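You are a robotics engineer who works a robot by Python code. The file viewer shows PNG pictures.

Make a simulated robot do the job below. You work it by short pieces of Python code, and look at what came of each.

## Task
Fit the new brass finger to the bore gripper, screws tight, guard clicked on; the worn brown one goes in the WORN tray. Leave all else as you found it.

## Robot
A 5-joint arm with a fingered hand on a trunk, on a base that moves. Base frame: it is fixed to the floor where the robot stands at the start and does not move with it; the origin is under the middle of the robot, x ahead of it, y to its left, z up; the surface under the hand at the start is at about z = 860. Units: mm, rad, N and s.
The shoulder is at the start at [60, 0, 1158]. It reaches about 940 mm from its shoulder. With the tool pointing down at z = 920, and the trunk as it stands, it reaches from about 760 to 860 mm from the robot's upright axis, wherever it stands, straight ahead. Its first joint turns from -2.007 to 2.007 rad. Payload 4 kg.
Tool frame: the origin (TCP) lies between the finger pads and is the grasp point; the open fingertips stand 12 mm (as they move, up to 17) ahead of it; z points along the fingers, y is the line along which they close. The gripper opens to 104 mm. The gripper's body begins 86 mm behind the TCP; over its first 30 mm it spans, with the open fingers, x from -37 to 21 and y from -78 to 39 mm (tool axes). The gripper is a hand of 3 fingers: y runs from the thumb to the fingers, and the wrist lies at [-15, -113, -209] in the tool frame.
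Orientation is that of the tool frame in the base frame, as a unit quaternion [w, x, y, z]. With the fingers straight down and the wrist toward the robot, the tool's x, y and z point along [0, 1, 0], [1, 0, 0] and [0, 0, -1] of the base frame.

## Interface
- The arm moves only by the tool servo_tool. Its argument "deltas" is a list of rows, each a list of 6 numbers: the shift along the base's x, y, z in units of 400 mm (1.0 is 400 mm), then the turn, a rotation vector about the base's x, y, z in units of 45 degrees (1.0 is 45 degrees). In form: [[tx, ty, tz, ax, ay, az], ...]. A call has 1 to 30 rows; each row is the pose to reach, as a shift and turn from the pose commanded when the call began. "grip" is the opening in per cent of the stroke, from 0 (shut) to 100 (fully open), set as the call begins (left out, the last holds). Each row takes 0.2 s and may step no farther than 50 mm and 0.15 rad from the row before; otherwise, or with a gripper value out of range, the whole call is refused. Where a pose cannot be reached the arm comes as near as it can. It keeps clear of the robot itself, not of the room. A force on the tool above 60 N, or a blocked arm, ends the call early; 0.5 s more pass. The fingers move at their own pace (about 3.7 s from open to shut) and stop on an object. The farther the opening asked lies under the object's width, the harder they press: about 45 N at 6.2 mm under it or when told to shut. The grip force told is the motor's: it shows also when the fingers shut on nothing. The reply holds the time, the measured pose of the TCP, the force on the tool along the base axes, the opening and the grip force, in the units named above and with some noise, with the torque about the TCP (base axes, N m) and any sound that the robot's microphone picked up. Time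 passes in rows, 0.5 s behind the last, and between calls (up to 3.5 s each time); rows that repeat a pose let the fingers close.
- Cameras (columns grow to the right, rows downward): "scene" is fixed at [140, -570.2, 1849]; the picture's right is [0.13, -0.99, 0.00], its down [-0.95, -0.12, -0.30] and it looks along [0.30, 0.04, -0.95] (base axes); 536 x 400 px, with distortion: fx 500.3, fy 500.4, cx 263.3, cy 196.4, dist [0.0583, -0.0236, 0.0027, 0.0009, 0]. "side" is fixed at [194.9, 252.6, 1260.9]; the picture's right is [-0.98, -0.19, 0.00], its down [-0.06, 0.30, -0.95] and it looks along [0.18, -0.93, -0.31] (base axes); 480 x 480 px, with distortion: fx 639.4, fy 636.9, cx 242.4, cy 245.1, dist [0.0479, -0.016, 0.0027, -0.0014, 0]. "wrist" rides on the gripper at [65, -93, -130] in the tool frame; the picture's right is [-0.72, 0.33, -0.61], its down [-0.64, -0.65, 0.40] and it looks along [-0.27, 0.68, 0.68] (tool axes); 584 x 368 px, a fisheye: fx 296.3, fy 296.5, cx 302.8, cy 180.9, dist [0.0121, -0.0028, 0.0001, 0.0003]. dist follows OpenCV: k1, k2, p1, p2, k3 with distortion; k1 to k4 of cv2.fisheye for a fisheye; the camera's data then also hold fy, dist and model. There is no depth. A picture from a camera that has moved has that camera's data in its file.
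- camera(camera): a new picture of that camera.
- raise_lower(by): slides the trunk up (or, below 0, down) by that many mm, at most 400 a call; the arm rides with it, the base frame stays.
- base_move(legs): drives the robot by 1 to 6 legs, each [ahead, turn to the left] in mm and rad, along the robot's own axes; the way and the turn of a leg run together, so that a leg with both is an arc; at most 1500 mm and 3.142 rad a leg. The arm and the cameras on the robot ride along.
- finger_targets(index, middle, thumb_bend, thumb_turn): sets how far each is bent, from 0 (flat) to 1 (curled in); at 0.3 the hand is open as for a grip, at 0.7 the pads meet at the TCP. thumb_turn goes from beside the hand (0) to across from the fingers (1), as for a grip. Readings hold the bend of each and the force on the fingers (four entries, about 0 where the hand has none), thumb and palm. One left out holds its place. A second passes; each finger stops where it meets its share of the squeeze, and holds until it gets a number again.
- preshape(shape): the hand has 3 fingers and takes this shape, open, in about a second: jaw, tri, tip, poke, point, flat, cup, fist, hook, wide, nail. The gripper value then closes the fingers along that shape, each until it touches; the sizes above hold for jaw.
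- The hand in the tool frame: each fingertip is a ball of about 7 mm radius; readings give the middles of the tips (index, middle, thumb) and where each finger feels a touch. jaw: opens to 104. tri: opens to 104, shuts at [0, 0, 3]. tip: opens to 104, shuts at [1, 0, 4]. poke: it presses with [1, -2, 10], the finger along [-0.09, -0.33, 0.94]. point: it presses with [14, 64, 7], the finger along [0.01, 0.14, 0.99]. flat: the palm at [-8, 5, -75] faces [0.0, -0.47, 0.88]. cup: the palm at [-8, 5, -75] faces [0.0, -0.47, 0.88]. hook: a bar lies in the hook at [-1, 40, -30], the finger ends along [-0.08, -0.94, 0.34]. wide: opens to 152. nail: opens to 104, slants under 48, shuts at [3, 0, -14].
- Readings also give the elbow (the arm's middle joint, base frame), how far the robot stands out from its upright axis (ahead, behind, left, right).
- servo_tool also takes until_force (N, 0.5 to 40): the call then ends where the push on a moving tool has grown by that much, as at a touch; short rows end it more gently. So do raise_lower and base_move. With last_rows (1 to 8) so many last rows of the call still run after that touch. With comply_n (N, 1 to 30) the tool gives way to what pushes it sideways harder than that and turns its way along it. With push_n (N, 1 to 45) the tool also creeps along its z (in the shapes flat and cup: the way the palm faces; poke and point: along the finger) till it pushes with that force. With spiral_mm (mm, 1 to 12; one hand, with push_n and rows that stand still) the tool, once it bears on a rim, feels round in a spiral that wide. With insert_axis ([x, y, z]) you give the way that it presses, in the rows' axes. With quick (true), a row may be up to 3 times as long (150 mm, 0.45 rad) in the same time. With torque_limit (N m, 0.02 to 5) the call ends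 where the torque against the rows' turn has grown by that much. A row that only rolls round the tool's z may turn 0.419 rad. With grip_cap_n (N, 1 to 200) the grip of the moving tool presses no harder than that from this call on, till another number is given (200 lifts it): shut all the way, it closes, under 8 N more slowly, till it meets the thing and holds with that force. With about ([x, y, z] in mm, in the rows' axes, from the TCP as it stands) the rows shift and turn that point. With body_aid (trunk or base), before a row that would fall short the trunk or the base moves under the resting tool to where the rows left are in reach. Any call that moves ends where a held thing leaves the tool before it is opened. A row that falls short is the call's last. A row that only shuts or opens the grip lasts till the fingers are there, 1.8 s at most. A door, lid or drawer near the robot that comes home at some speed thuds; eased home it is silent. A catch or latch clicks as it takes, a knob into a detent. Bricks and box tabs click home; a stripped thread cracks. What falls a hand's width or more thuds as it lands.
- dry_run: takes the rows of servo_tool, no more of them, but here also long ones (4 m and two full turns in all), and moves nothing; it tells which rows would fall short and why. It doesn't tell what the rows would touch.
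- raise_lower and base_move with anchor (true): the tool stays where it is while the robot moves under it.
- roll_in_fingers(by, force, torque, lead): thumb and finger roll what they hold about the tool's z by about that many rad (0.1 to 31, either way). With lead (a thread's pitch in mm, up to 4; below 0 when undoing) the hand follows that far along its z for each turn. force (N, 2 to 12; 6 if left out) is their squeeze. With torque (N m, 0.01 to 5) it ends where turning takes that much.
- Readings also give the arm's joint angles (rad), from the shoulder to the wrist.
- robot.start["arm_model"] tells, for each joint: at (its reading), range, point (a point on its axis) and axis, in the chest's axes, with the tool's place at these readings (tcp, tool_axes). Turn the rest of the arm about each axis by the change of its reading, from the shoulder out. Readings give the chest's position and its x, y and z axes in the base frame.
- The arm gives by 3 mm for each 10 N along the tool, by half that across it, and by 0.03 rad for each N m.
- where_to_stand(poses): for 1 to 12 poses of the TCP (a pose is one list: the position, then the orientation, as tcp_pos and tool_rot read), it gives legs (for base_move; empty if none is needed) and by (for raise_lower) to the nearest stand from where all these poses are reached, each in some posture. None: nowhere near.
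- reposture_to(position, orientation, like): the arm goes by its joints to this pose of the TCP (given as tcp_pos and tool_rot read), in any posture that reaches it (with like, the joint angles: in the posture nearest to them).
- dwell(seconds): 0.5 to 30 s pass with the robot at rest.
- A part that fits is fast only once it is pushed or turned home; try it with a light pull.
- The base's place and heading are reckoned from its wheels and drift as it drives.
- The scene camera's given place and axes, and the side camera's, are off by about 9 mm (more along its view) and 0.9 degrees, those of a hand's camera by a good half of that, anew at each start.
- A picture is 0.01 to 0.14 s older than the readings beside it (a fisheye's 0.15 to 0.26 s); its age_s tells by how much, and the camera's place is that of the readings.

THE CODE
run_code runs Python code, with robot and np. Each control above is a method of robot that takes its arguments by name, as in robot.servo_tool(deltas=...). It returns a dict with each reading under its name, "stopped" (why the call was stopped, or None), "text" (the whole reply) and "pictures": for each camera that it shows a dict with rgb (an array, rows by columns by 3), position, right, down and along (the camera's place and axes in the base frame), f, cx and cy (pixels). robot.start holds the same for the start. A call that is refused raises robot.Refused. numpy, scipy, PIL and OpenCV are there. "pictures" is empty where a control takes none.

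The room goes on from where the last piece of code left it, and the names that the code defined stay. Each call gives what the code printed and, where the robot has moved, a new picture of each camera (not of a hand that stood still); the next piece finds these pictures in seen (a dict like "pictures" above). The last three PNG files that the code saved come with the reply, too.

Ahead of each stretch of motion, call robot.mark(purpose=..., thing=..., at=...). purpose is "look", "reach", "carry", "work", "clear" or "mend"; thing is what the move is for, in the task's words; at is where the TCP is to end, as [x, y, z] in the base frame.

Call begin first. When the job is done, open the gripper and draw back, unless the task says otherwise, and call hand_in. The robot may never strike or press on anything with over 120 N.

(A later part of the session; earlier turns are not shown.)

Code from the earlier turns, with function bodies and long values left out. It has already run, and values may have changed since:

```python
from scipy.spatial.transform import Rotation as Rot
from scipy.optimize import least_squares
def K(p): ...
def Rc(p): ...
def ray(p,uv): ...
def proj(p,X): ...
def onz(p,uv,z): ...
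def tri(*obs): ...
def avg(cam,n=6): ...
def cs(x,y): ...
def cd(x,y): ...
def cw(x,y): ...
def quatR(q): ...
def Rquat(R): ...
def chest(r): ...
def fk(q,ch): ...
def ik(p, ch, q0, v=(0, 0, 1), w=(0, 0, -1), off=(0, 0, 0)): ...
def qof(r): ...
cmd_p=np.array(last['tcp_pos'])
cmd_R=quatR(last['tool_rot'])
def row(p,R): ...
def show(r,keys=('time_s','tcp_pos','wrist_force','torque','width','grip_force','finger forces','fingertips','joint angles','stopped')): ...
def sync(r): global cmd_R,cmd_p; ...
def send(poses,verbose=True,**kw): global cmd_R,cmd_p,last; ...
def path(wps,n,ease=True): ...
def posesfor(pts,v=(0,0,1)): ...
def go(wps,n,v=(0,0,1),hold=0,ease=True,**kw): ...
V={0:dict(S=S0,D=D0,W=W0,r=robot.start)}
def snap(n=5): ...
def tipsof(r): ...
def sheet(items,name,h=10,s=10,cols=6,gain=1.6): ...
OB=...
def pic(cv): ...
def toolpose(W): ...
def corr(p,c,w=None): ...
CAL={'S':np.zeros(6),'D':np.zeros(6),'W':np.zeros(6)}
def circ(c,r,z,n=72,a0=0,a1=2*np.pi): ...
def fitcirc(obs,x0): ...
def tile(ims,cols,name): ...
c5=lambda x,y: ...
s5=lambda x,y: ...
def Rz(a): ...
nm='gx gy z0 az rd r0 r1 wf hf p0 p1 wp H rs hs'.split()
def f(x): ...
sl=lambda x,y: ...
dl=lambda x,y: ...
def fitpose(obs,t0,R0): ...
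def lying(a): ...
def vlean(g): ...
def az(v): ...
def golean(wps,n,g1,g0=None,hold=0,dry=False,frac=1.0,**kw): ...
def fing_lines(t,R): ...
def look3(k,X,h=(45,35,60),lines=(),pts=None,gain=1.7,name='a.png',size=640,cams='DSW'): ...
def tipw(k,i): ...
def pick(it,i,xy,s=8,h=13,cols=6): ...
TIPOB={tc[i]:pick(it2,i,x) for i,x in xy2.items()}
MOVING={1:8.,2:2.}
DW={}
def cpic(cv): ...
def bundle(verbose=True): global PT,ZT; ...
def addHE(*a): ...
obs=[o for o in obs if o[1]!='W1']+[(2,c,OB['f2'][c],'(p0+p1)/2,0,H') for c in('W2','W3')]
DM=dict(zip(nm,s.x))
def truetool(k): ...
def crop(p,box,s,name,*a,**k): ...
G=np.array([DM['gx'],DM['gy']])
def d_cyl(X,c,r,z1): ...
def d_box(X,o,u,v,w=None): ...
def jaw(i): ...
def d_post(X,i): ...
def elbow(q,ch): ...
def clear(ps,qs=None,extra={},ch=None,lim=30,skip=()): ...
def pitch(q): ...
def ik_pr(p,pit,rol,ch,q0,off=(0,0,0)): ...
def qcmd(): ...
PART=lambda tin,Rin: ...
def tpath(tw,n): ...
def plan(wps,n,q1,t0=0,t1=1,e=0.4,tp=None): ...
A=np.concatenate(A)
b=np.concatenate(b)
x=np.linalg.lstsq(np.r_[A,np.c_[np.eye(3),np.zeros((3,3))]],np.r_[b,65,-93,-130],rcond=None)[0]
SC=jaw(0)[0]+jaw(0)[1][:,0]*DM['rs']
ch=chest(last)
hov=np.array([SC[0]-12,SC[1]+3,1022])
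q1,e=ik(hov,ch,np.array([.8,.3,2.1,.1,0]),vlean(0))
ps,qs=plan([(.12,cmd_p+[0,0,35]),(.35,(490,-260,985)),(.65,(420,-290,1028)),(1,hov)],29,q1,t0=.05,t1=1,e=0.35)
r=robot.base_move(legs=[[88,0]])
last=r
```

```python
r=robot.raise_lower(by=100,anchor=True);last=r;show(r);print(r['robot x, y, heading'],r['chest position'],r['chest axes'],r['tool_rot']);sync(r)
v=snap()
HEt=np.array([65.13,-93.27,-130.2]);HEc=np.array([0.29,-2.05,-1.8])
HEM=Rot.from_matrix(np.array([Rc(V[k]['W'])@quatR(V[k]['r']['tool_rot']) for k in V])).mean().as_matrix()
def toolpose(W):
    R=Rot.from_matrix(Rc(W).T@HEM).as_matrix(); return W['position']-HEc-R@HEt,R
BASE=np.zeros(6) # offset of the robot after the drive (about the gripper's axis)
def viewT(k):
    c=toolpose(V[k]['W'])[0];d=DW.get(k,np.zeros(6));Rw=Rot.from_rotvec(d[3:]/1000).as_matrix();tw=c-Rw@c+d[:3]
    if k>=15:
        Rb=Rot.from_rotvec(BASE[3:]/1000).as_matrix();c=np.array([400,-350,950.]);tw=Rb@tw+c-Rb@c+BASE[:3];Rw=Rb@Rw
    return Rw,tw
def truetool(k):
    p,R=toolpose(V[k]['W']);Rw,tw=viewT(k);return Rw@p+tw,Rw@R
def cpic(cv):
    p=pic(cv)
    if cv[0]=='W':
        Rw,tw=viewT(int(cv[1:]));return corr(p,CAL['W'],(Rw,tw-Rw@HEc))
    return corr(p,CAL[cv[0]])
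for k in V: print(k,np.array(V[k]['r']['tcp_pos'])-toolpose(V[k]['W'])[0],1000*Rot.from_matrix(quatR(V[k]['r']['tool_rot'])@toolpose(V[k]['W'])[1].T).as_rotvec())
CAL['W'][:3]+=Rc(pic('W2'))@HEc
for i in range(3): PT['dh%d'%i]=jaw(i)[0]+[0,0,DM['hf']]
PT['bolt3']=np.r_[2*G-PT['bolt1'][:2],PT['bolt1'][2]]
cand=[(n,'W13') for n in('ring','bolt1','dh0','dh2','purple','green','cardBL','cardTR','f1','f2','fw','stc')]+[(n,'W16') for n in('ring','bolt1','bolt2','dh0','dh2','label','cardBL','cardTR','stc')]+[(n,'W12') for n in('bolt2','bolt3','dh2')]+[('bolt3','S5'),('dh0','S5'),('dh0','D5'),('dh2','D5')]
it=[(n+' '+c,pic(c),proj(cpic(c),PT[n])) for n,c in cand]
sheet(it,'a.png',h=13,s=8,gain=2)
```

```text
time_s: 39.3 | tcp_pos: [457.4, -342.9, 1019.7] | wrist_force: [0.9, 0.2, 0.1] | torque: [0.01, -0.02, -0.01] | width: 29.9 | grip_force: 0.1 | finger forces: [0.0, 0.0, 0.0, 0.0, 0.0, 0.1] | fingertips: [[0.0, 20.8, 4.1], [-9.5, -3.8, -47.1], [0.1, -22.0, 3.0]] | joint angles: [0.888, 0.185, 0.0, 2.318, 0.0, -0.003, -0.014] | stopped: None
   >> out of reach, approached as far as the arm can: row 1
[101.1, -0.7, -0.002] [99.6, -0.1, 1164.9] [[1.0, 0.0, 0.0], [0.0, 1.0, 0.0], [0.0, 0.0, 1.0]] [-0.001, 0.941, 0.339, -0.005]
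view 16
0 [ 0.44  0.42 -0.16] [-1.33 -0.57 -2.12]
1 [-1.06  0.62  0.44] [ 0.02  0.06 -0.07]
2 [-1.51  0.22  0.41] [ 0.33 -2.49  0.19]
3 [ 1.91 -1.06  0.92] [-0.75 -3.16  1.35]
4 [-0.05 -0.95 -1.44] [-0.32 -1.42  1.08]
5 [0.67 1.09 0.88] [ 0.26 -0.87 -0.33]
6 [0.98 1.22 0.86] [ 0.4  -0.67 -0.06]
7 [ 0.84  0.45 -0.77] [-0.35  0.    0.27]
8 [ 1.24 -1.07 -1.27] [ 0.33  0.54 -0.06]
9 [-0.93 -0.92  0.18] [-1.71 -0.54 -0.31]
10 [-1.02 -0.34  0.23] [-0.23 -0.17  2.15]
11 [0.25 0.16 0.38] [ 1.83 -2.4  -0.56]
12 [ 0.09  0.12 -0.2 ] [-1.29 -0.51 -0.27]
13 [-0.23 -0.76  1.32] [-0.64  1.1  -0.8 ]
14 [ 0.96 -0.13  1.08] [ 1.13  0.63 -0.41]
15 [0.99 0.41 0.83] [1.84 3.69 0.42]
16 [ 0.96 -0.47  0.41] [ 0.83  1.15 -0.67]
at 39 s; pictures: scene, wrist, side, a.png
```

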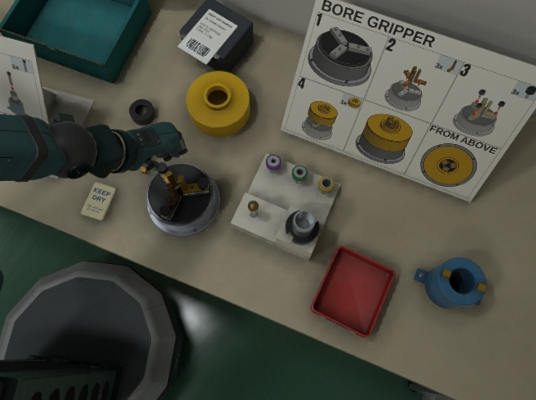

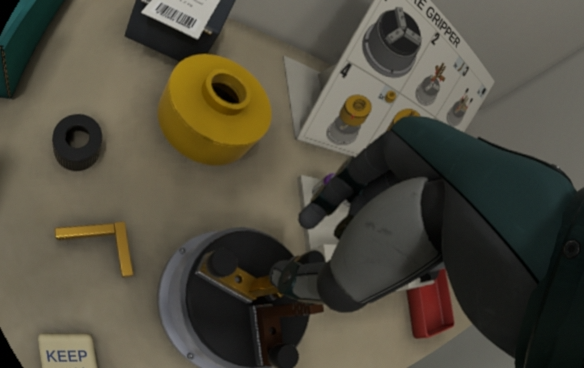

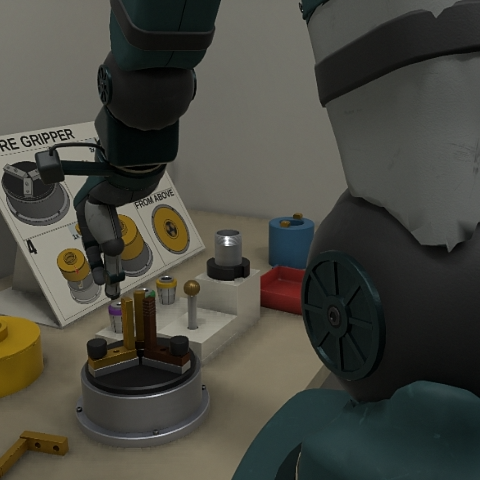

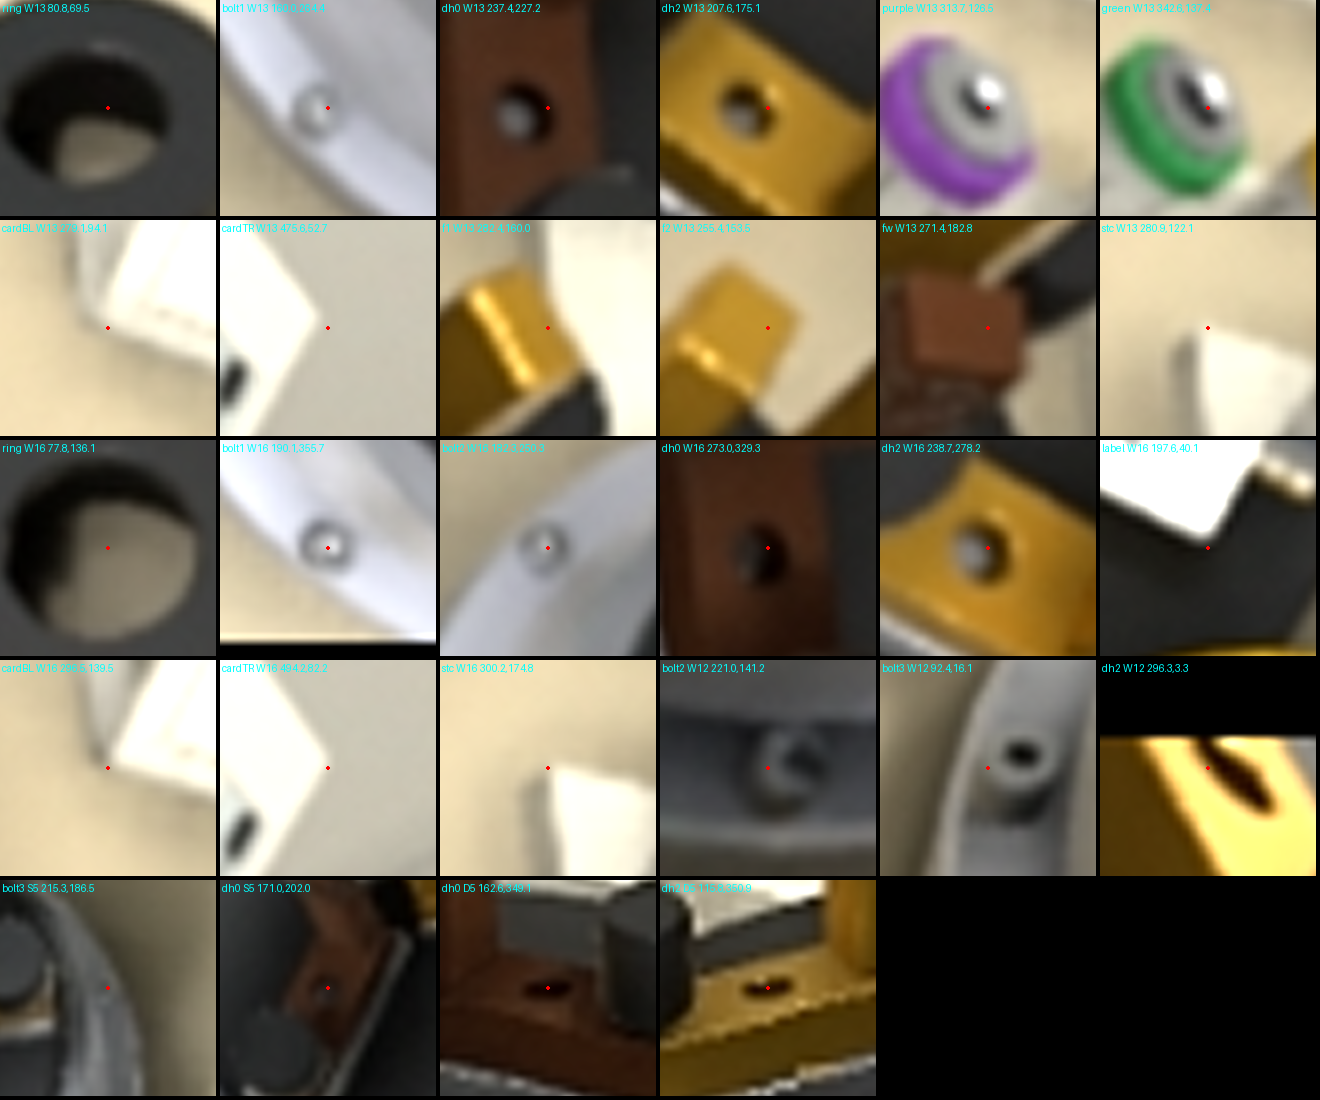

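```python
xy=[(88,116),(316,111),(525,113),(747,111),(979,97),(1200,96),(99,324),(322,317),(523,329),(742,322),(966,324),(1199,331),(102,550),(327,547),(544,549),(762,556),(981,553),(1205,542),(112,766),(330,761),(551,767),(796,763),(1022,756),None,None,(327,991),(547,989),(767,988)]
for i,(n,c) in enumerate(cand):
    if xy[i] and n!='bolt3': OB.setdefault(n,{})[c]=pick(it,i,xy[i])
MOVING.update({13:5,16:1.5})
def bundle(verbose=True):
    global PT,ZT
    names=list(OB); X0=[tri(*[(cpic(c),uv) for c,uv in OB[n].items()])[0] for n in names]
    cvs=sorted({c for o in OB.values() for c in o}|{c for c,_ in TIPOB})
    ks=sorted({int(c[1:]) for c in cvs if c[0]=='W'}|{int(c[1:]) for c,_ in TIPOB})
    byc={c:[(j,OB[n][c]) for j,n in enumerate(names) if c in OB[n]] for c in cvs}
    def f(x,lab=False):
        CAL.update(S=x[:6],D=x[6:12],W=x[12:18]);zt=x[18];BASE[:]=x[19:25]
        for j,k in enumerate(ks): DW[k]=x[25+6*j:31+6*j]
        X=x[25+6*len(ks):].reshape(-1,3)
        C={c:cpic(c) for c in cvs};res=[];L=[];TT={k:truetool(k) for k in {int(c[1:]) for c,_ in TIPOB}}
        for c,o in byc.items():
            if not o: continue
            e=(proj(C[c],X[[j for j,_ in o]]).reshape(-1,2)-np.array([u for _,u in o]));res+=list(e.ravel()/0.35)
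            if lab: L+=[(names[j],c,ee) for (j,_),ee in zip(o,e)]
        for (c,i),uv in TIPOB.items():
            k=int(c[1:]);p,R=TT[k];e=proj(C[c],p+R@np.array(V[k]['r']['fingertips'][i]))-uv
            res+=list(e/{'W':1.5,'D':1.,'S':.7}[c[0]]/(3 if k==1 else 1));L.append((i,c,e))
        res+=list(x[:6]/[6,6,9,10,10,10])+list(x[6:12]/[6,6,9,10,10,10])+list(x[12:18]/[3,3,5,6,6,6])+list(BASE/[3,3,.5,1,1,4])
        for k in ks: res+=list(DW[k]/np.array([.6,.6,.6,2,2,2])/MOVING.get(k,1))
        Z=lambda n:X[names.index(n)][2]
        res+=[(Z('boxc')-zt)/1,(Z('h1')-9.7-zt)/.4,(Z('h2')-9.7-zt)/.4,(Z('ntop')-67.2-zt)/.5,(Z('Lh1')-8.2-zt)/.4,(Z('Lh2')-8.2-zt)/.4,(Z('purple')-Z('yellow'))/.3,(Z('purple')-Z('green'))/.3,(Z('bolt1')-Z('bolt2'))/.3,(Z('cardBL')-Z('cardBR'))/.5,(zt-860.3)/1,(Z('dh0')-Z('dh2'))/.2]
        return L if lab else np.array(res)
    s=least_squares(f,np.r_[CAL['S'],CAL['D'],CAL['W'],ZT,BASE,np.ravel([DW.get(k,np.zeros(6)) for k in ks]),np.ravel(X0)],loss='soft_l1',f_scale=2,max_nfev=25)
    x=s.x;L=f(x,True);PT=dict(zip(names,x[25+6*len(ks):].reshape(-1,3)));ZT=x[18]
    if verbose:
        print(CAL,s.cost,ZT,'BASE',BASE);print(DW)
        for n in names: print(n,PT[n],end='; ')
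        print([(a,b,e.round(1).tolist()) for a,b,e in L if np.abs(e).max()>0.8])
bundle()
obs+=[(i,c,OB[n][c],'0,0,hf') for i,n in((0,'dh0'),(2,'dh2')) for c in('W13','W16')]+[(i,'W13',OB[n]['W13'],'(p0+p1)/2,0,H') for i,n in enumerate(('fw','f1','f2'))]
CP={c:cpic(c) for c in {o[1] for o in obs}}
s=least_squares(f,list(DM.values()),loss='soft_l1',f_scale=.5)
DM=dict(zip(nm,s.x));print({k:round(float(v),2) for k,v in DM.items()},np.degrees(DM['az']),np.std(s.fun));G=np.array([DM['gx'],DM['gy']])
SC=jaw(0)[0]+jaw(0)[1][:,0]*DM['rs'];print(SC)
ch=chest(last)
OPEN27={'itip':((0,21,4),8),'idip':((3,29,-11),10),'ipip':((7,39,-33),11),'ipp':((10,36,-50),10)}
for g in(0,-3,-5,-8):
    q,e=ik(SC+[0,0,18.5],ch,qof(last),vlean(g),off=(0.3,-.5,3.5));P_=fk(q,ch);print(g,q,e,az(P_[1][:,1]));clear([P_],[q],OPEN27,lim=20)
```

```text
{'S': array([-9.04, -6.16, -3.52, -4.14,  0.91,  2.27]), 'D': array([-1.01, -1.21, -1.3 , -3.86, -4.5 , -0.01]), 'W': array([ 0.34, -2.07, -1.16,  0.74,  9.81, -1.82])} 56.97275440625879 860.5925031130386 BASE [ 0.17 -0.57 -0.05  0.19  0.08 -0.66]
{0: array([-0.28, -0.12, -0.27, -1.04,  1.7 ,  1.32]), 1: array([-1.98, -1.58,  1.07, -2.26,  5.  , -2.72]), 2: array([-0.46,  0.63,  0.56,  1.24,  0.31, -1.15]), 3: array([ 0.25, -0.83,  0.1 , -0.69, -1.28,  0.45]), 5: array([-0.25,  0.36, -0.06, -0.  , -0.03,  0.08]), 6: array([ 0.65,  0.4 , -0.46,  1.99, -0.4 ,  0.32]), 7: array([-0.33,  0.16,  0.68,  0.05,  0.05, -1.74]), 12: array([ 0.13, -0.2 , -0.18,  0.13, -0.06,  0.17]), 13: array([-0.72, -1.85,  0.2 ,  3.08, -3.94, -4.08]), 16: array([ 0.02, -0.05, -0.18,  1.78,  0.62, -0.34])}
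ball [ 408.78 -506.3   952.54]; h1 [ 602.16 -487.12  870.22]; h2 [ 583.59 -478.64  870.1 ]; ntop [ 568.38 -471.82  927.93]; f1 [ 430.02 -369.93  998.9 ]; f2 [ 436.73 -348.2   998.68]; fw [ 413.67 -353.72  998.34]; cardBL [ 611.23 -536.28  865.48]; cardBR [ 499.7  -941.61  865.45]; cardTR [ 640.68 -971.73 1125.3 ]; purple [ 521.54 -531.56  909.41]; green [ 504.78 -586.95  909.42]; yellow [ 488.21 -642.88  909.45]; ring [ 611.66 -235.08  884.1 ]; boxc [ 729.95 -399.61  861.72]; label [ 709.01 -366.58  933.68]; bolt1 [ 391.62 -295.46  875.01]; bolt2 [ 487.97 -321.63  874.94]; Lh2 [ 589.87 -501.18  868.78]; Lh1 [ 609.77 -506.81  868.87]; stc [ 552.4  -512.85  869.7 ]; dh0 [ 398.61 -349.46  941.43]; dh2 [ 447.18 -336.53  941.44]; [(0, 'D2', [0.5, 1.7]), (2, 'D3', [-0.7, -1.1]), (0, 'D7', [0.9, -0.8]), (2, 'D7', [0.1, -2.1]), (0, 'S5', [0.9, 0.3]), (1, 'S5', [0.9, -0.1]), (2, 'S5', [-0.5, -0.9]), (2, 'D6', [0.9, 0.4]), (0, 'D1', [1.5, -0.1]), (1, 'D1', [3.2, -1.3]), (2, 'S1', [0.3, -1.1]), (1, 'W0', [-0.9, -1.5])]
{'gx': 426.78, 'gy': -357.23, 'z0': 931.94, 'az': 2.88, 'rd': 29.08, 'r0': -19.98, 'r1': 28.5, 'wf': 7.72, 'hf': 9.45, 'p0': -19.56, 'p1': -11.86, 'wp': 5.9, 'H': 66.79, 'rs': 20.77, 'hs': 25.99} 165.09660776025856 0.3327982594756433
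[ 378.61 -344.41  931.94]
0 [ 1.04  0.29  2.49 -0.27  0.  ] 1.5767317485489096e-13 -59.70744462174911
{'body': (17.9, 'itip', 0), 'post0': (3.8, 'ipp', 0), 'post1': (9.0, 'ipp', 0)}
-3 [ 1.05  0.29  2.49 -0.28  0.09] 3.8317720716941826e-13 -64.13316120756905
{'body': (17.9, 'ttip', 0), 'post0': (8.3, 'ipp', 0), 'post1': (14.1, 'ipip', 0)}
-5 [ 1.05  0.29  2.5  -0.29  0.14] 5.765504511728679e-12 -67.04690303028154
{'body': (17.9, 'ttip', 0), 'post0': (11.0, 'idip', 0), 'post1': (17.3, 'ipip', 0)}
-8 [ 1.06  0.29  2.51 -0.31  0.23] 3.091567980287188e-13 -71.32344587752253
{'body': (17.9, 'ttip', 0), 'post0': (13.9, 'idip', 0)}
at 39 s; pictures: none, as the robot has not moved
```

```python
q1,e=ik(SC+[0,0,19.5]-BASE[:3],ch,qof(last),vlean(-3),off=(0.4,-.5,3.5));p1,R1=fk(q1,ch)
ps,qs=plan([(.3,(410,-342,1021)),(.55,(p1[0]-2,p1[1],1005)),(.75,(p1[0],p1[1],975)),(1,p1)],12,q1,t1=.6)
clear(ps,qs,OPEN27,lim=20)
robot.mark(purpose='reach',thing='screw of the worn finger',at=list(p1))
r=send(ps+[ps[-1]])
v=snap();k=max(V);print(truetool(k)[0],cmd_p)
def tipsT(k): p,R=truetool(k);return p+np.array(V[k]['r']['fingertips'])@R.T
look3(k,SC+[5,0,25],pts=np.r_[tipsT(k)[[0,2]],circ(SC,9,958,12)],gain=2.2)
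p,R=truetool(k);print('head in tool',R.T@(SC+[0,0,19.5]-p))
```

```text
max step 17.2 0.047
{'body': (19.0, 'ttip', 11), 'post0': (8.1, 'itip', 4), 'post1': (11.0, 'itip', 2), 'post2': (11.7, 'ttip', 1)}
time_s: 41.9 | tcp_pos: [378.1, -344.5, 954.7] | wrist_force: [-0.2, 0.4, 0.0] | torque: [0.0, -0.04, 0.01] | width: 29.9 | grip_force: 0.1 | finger forces: [0.1, 0.0, 0.0, 0.1, 0.0, 0.0] | fingertips: [[0.0, 20.8, 4.1], [-9.5, -3.8, -47.1], [0.1, -22.0, 3.0]] | joint angles: [1.051, 0.283, 0.0, 2.496, 0.0, -0.286, 0.086] | stopped: None
   >> joints allow a turn about the tool's z of: [0.0, 0.0]
view 17
[ 377.33 -344.87  954.29] [ 378.13 -344.54  954.97]
head in tool [1.21 0.14 2.92]
at 42 s; pictures: scene, wrist, side, a.png
```

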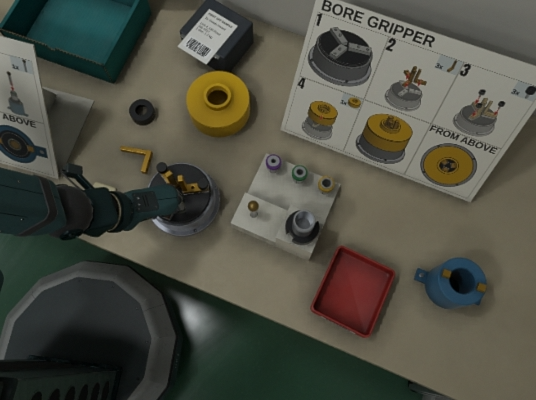

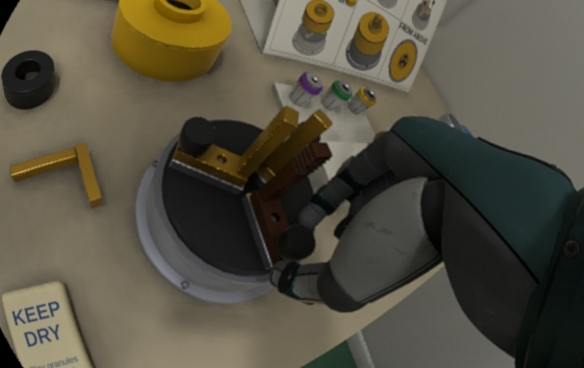

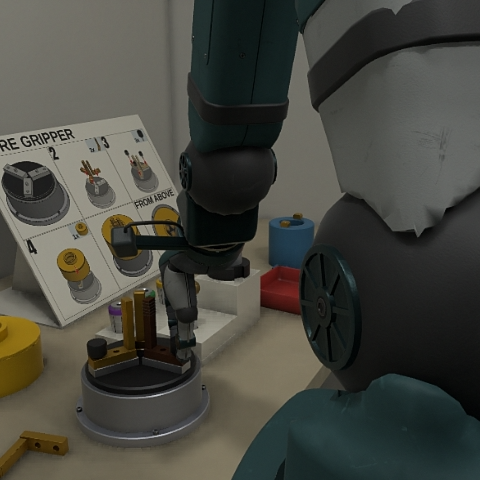

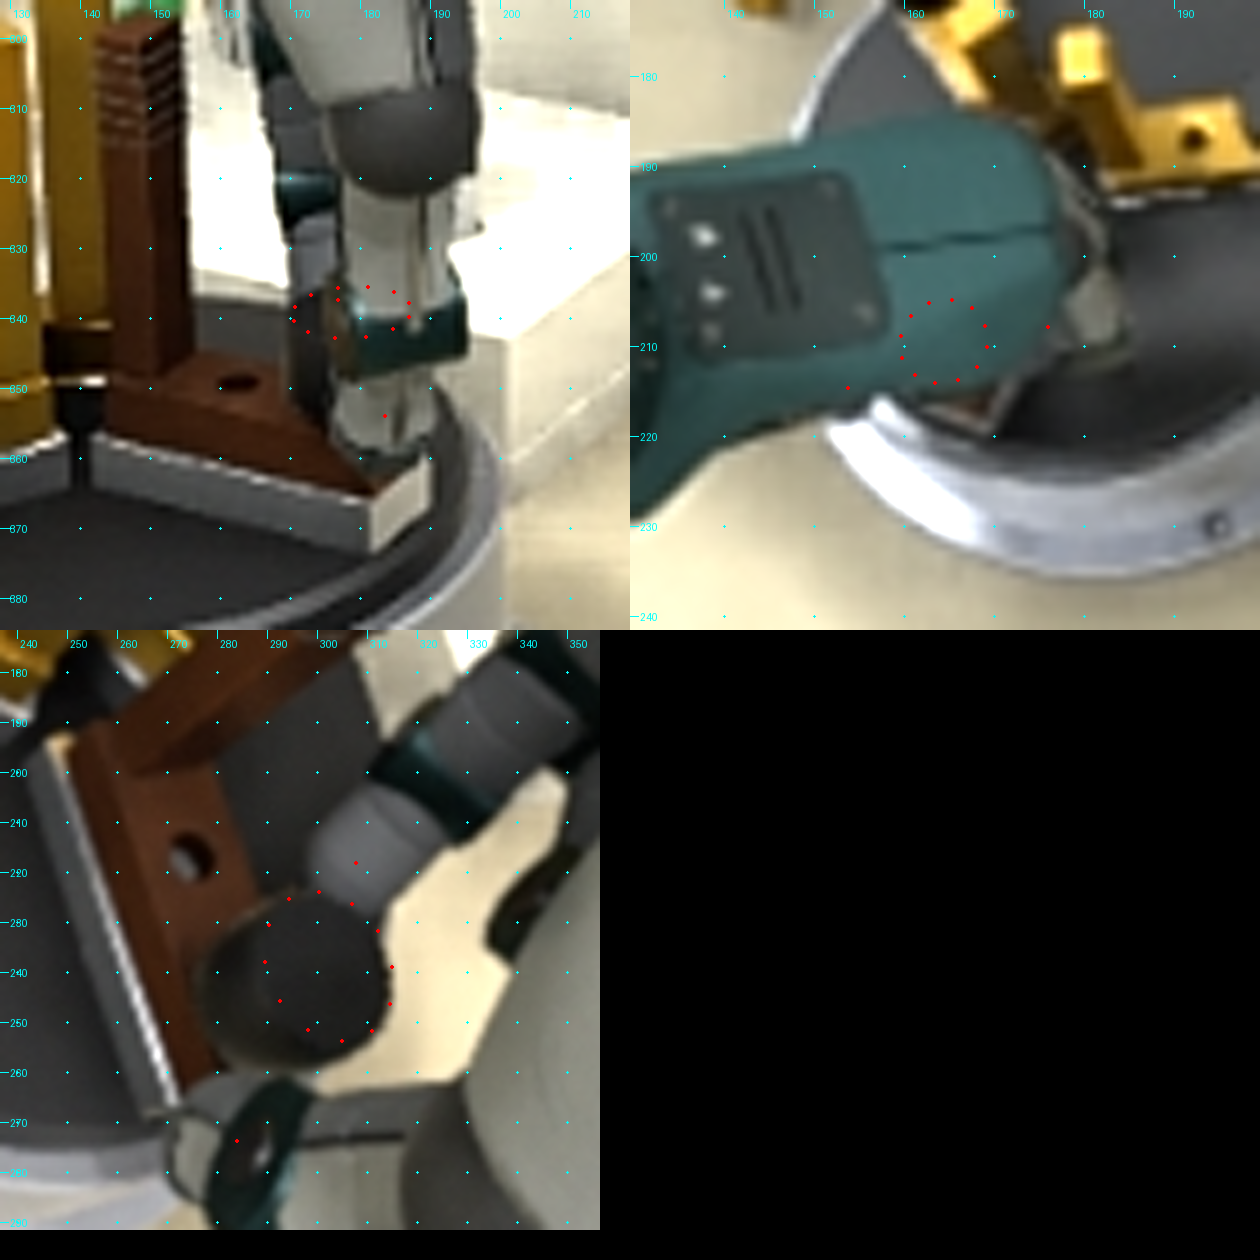

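```python
SCREW_POSE=(cmd_p.copy(),cmd_R.copy())
robot.mark(purpose='work',thing='screw of the worn finger',at=list(cmd_p+[0,0,8]))
r=robot.roll_in_fingers(by=-6.3,force=8,lead=-1.0);last=r;show(r);sync(r)
v=snap();k=max(V);print(truetool(k)[0])
look3(k,SC+[5,0,25],pts=np.r_[tipsT(k)[[0,2]],circ(SC,9,958,12)],gain=2.2)
```

```text
time_s: 44.0 | tcp_pos: [378.6, -344.8, 952.9] | wrist_force: [-0.4, -1.6, -0.5] | torque: [-0.01, -0.03, 0.02] | width: 15.8 | grip_force: 7.7 | finger forces: [8.4, 0.0, 0.0, 0.0, 7.5, 0.1] | fingertips: [[1.7, 14.0, 3.8], [-8.7, -3.9, -57.6], [0.2, -14.6, 3.0]] | joint angles: [1.051, 0.283, 0.0, 2.494, 0.0, -0.286, 0.084] | stopped: the wrist has no room to roll
   >> mean force: [0.53, -1.88, 0.04]
   >> touch: [[-0.1, 9.4, 3.7], -, [0.8, -10.0, 3.0]]
   >> fingers rolled: 0.0
   >> strokes: 0
view 18
[ 377.74 -345.97  953.77]
at 44 s; pictures: scene, wrist, side, a.png
```

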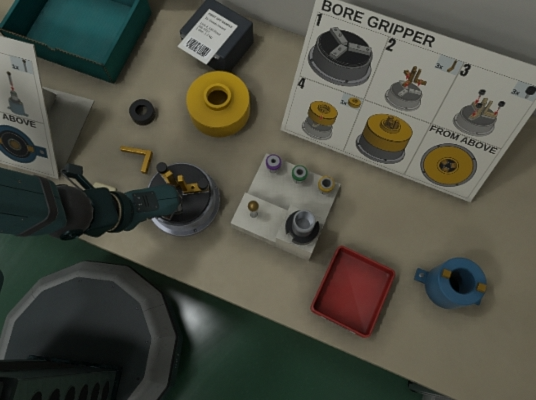

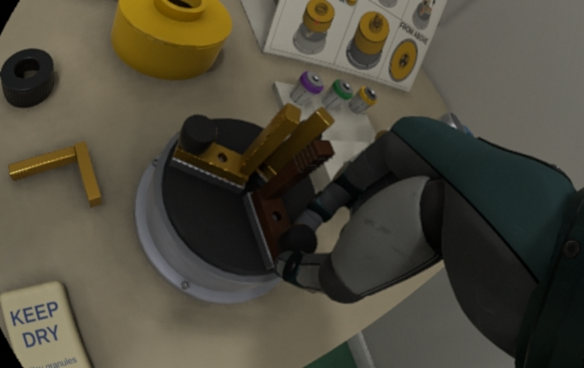

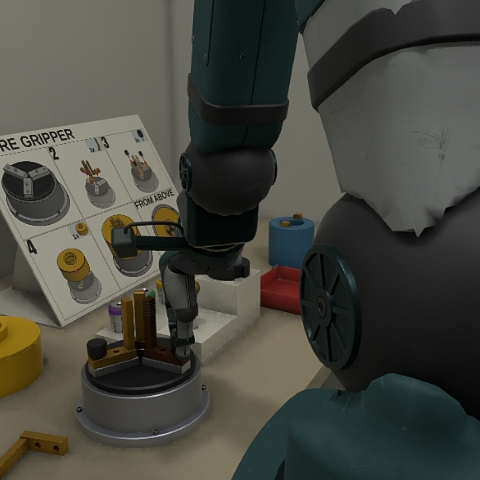

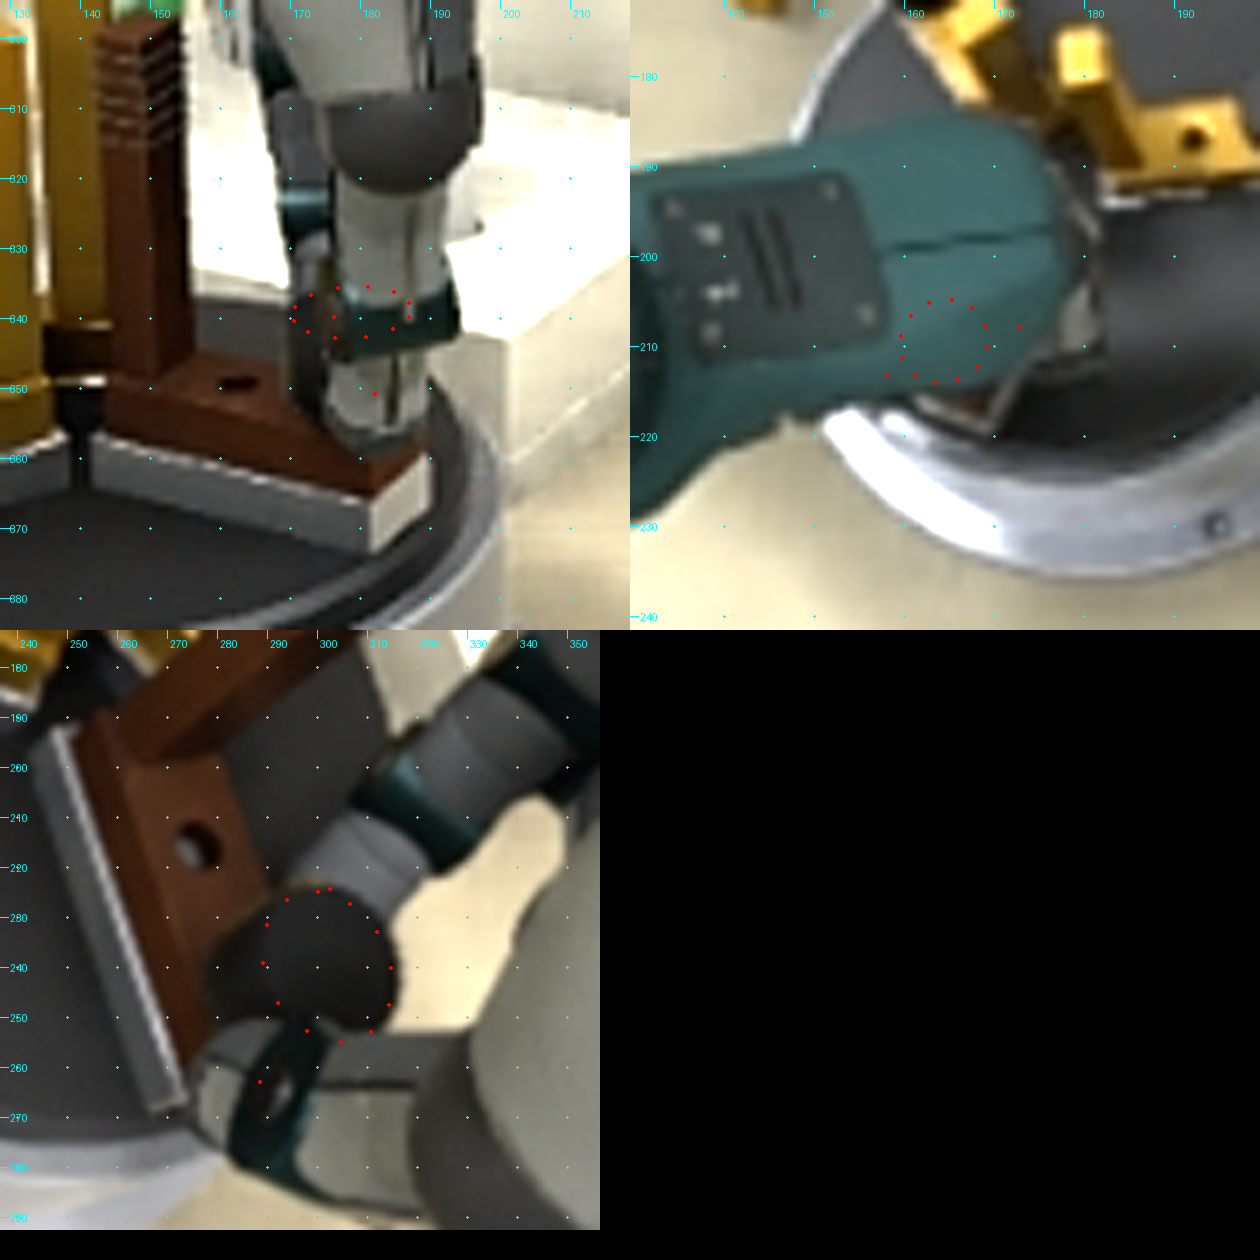

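```python
try:
    r=robot.roll_in_fingers(by=-3.2,force=8);last=r;show(r)
    v=snap();k=max(V);print(truetool(k)[0])
    look3(k,SC+[5,0,25],pts=np.r_[tipsT(k)[[0,2]],circ(SC,9,958,12)],gain=2.2)
except robot.Refused as e: print('refused',e)
```

```text
time_s: 56.8 | tcp_pos: [378.4, -344.7, 953.2] | wrist_force: [-0.5, 0.4, 0.0] | torque: [0.01, 0.01, 0.03] | width: 23.5 | grip_force: 0.0 | finger forces: [0.0, 0.0, 0.0, 0.1, 0.0, 0.0] | fingertips: [[1.2, 18.3, 4.1], [-7.3, -3.6, -49.6], [0.4, -19.8, 3.1]] | joint angles: [1.051, 0.283, 0.0, 2.494, 0.0, -0.284, 0.084] | stopped: None
   >> fingers rolled: -3.176
   >> strokes: 6
view 19
[ 377.56 -345.8   954.13]
at 57 s; pictures: scene, wrist, side, a.png
```

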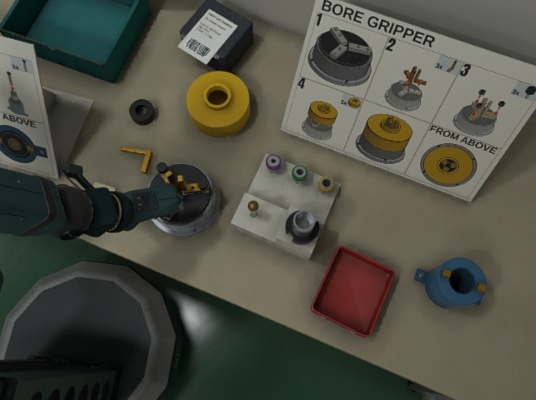

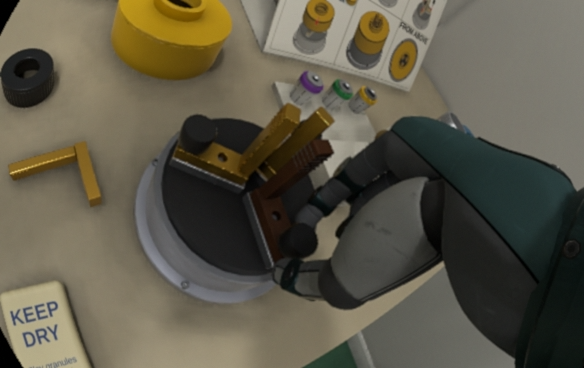

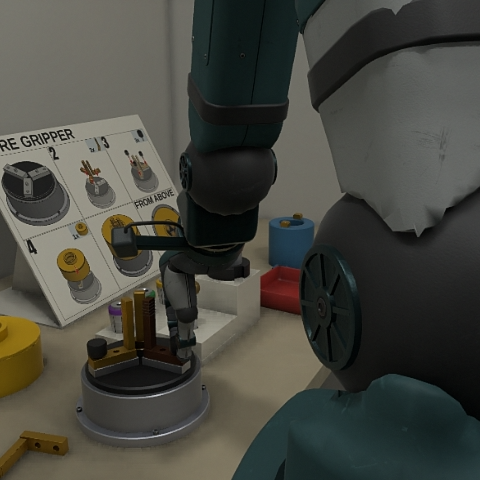

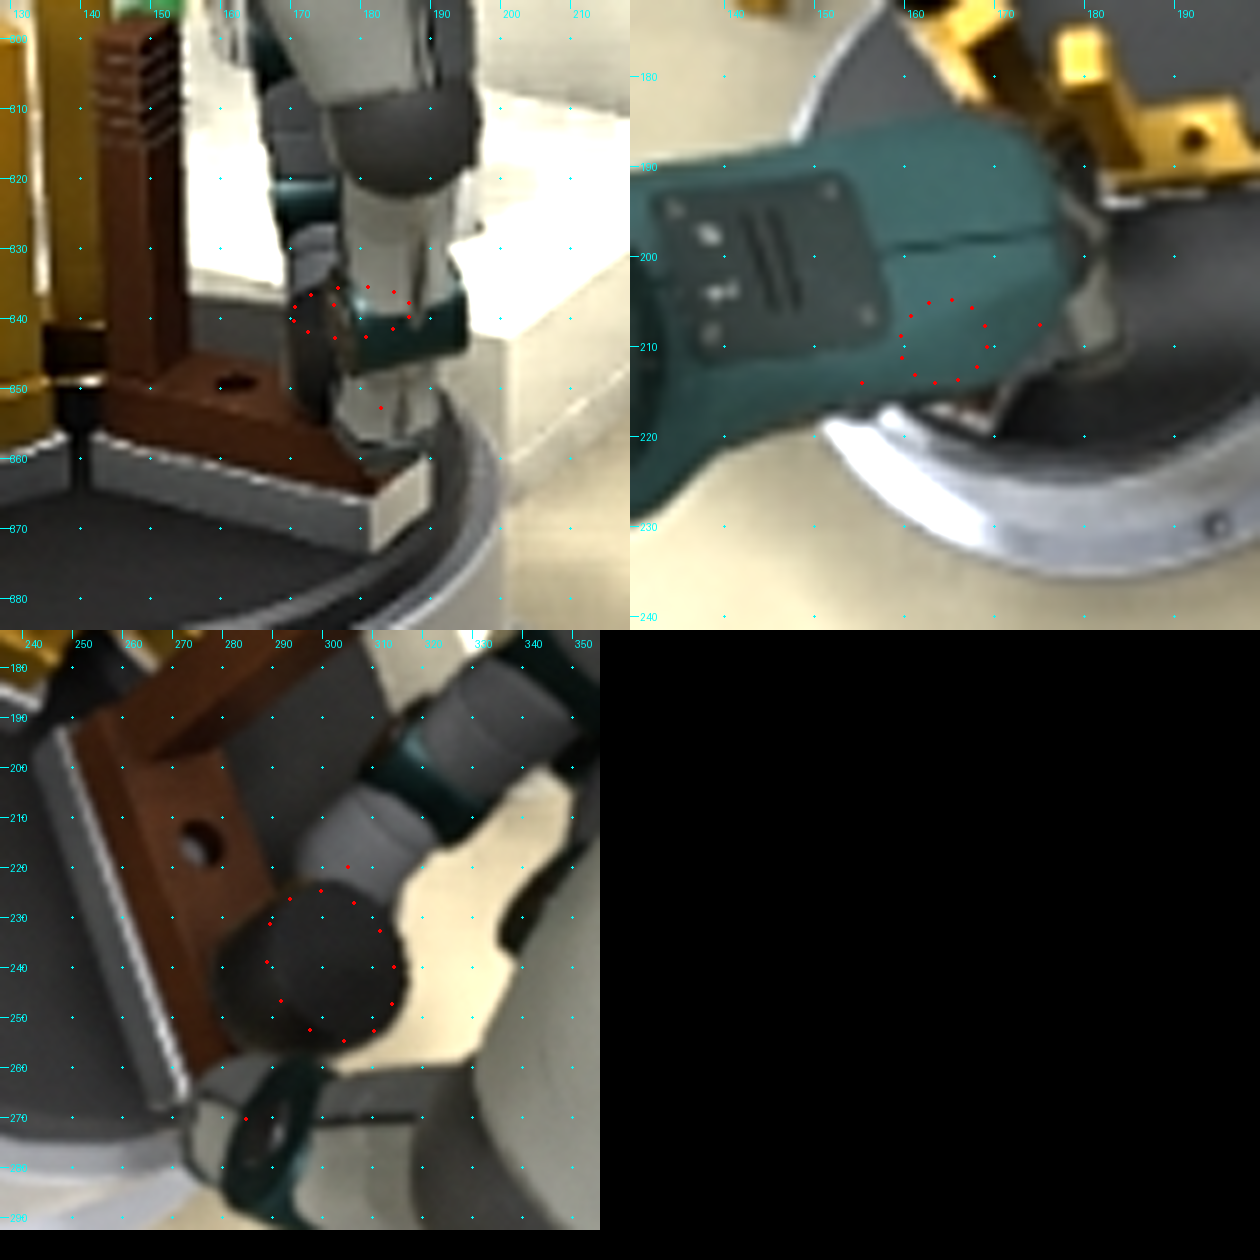

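```python
from scipy.ndimage import map_coordinates,gaussian_filter
def sample(img,uv):
    uv=np.asarray(uv);return np.stack([map_coordinates(img[...,c],[uv[...,1],uv[...,0]],order=3,mode='nearest') for c in range(3)],-1)
def shift(pa,pb,box,init=(0,0)):
    A=np.asarray(pa['rgb'],float);B=np.asarray(pb['rgb'],float)
    u,v_=np.meshgrid(np.arange(box[0],box[2]),np.arange(box[1],box[3]));uv=np.stack([u,v_],-1).astype(float);a=A[box[1]:box[3],box[0]:box[2]]
    x0,y0=max(box[0]-25,0),max(box[1]-25,0);B=B[y0:box[3]+25,x0:box[2]+25]
    s=least_squares(lambda x:(sample(B,uv+x[:2]-[x0,y0])*x[2]+x[3]-a).ravel(),[*init,1,0],loss='soft_l1',f_scale=4,diff_step=None);return s.x[:2]
print('dz px',proj(cpic('W19'),SC+[0,0,27])-proj(cpic('W19'),SC+[0,0,26]))
print('static',shift(pic('W18'),pic('W19'),(170,115,250,195)),'head',shift(pic('W18'),pic('W19'),(308,232,322,249)),'hole',shift(pic('W18'),pic('W19'),(262,205,286,226)))
tile([crop(pic(c),(255,200,335,280),8,'/tmp/t.png',3.5,grid=10) for c in('W17','W18','W19')]+[crop(pic(c),(155,325,195,365),16,'/tmp/t.png',3.5,grid=10) for c in('D19',)],2,'a.png')
```

```text
dz px [ 1.   -0.51]
static [-0.12 -0.2 ] head [ 0.54 -0.29] hole [-0.37 -0.38]
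at 57 s; pictures: a.png
```

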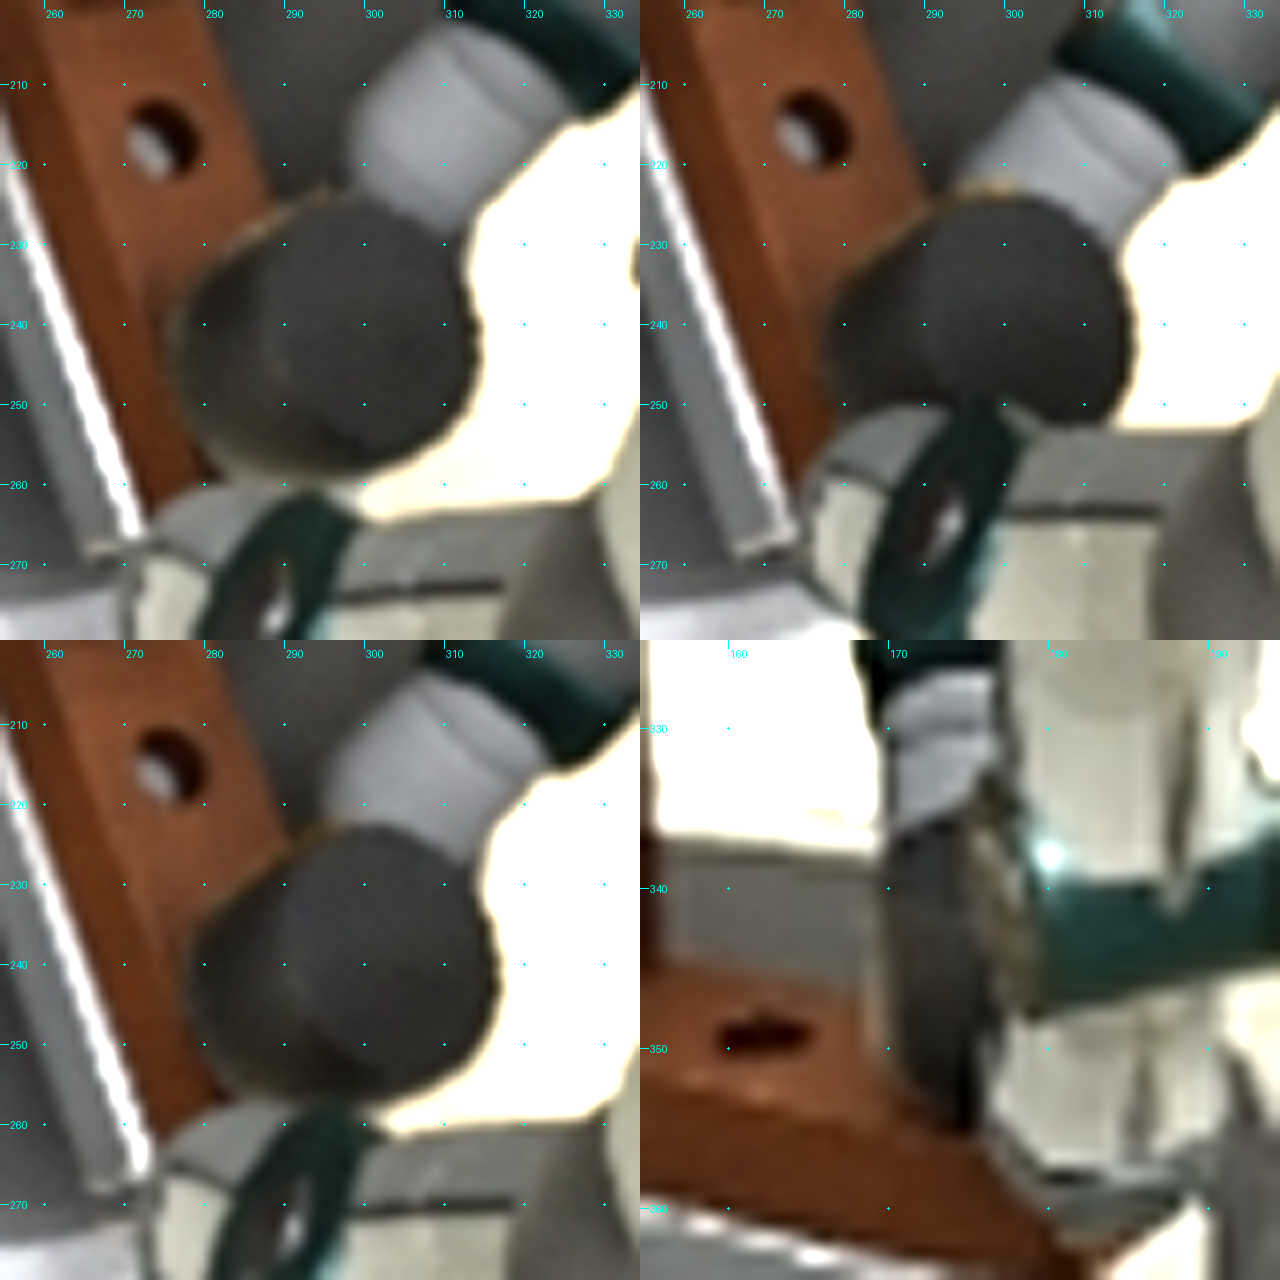

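```python
r=robot.roll_in_fingers(by=-12.5,force=7,lead=-1.2,torque=0.05);last=r;show(r)
if r.get('strokes',0)==0:
    r=robot.roll_in_fingers(by=-6.3,force=7);last=r;show(r)
v=snap();k=max(V);print(truetool(k)[0])
st=shift(pic('W18'),pic('W%d'%k),(170,115,250,195));print('static',st,'head',shift(pic('W18'),pic('W%d'%k),(308,232,322,249),st+[2,-1]))
look3(k,SC+[5,0,25],pts=np.r_[tipsT(k)[[0,2]],circ(SC,9,958,12)],gain=2.2)
```

```text
time_s: 58.6 | tcp_pos: [378.7, -344.9, 953.0] | wrist_force: [0.0, 0.0, 0.1] | torque: [-0.04, 0.02, 0.02] | width: 19.2 | grip_force: 6.8 | finger forces: [6.0, 0.1, 0.0, 0.0, 5.3, 0.1] | fingertips: [[-0.6, 14.8, 4.1], [-9.0, -3.1, -56.5], [0.6, -16.3, 2.1]] | joint angles: [1.051, 0.283, 0.0, 2.494, 0.0, -0.286, 0.084] | stopped: the wrist has no room to roll
   >> mean force: [0.18, -0.58, -0.07]
   >> touch: [[0.0, 9.8, 4.4], -, [-0.3, -9.6, 1.1]]
   >> fingers rolled: 0.0
   >> strokes: 0
time_s: 83.0 | tcp_pos: [378.4, -344.7, 953.3] | wrist_force: [0.1, 0.3, 0.0] | torque: [-0.03, -0.01, 0.02] | width: 27.7 | grip_force: 0.1 | finger forces: [0.0, 0.1, 0.0, 0.0, 0.1, 0.0] | fingertips: [[1.1, 20.0, 4.4], [-7.7, -4.6, -50.4], [0.6, -20.0, 1.9]] | joint angles: [1.051, 0.283, 0.0, 2.494, 0.0, -0.284, 0.084] | stopped: None
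   >> fingers rolled: -6.266
   >> strokes: 12
view 20
[ 377.57 -345.82  954.14]
static [-0.22 -0.06] head [ 1.8  -0.42]
at 83 s; pictures: scene, wrist, side, a.png
```

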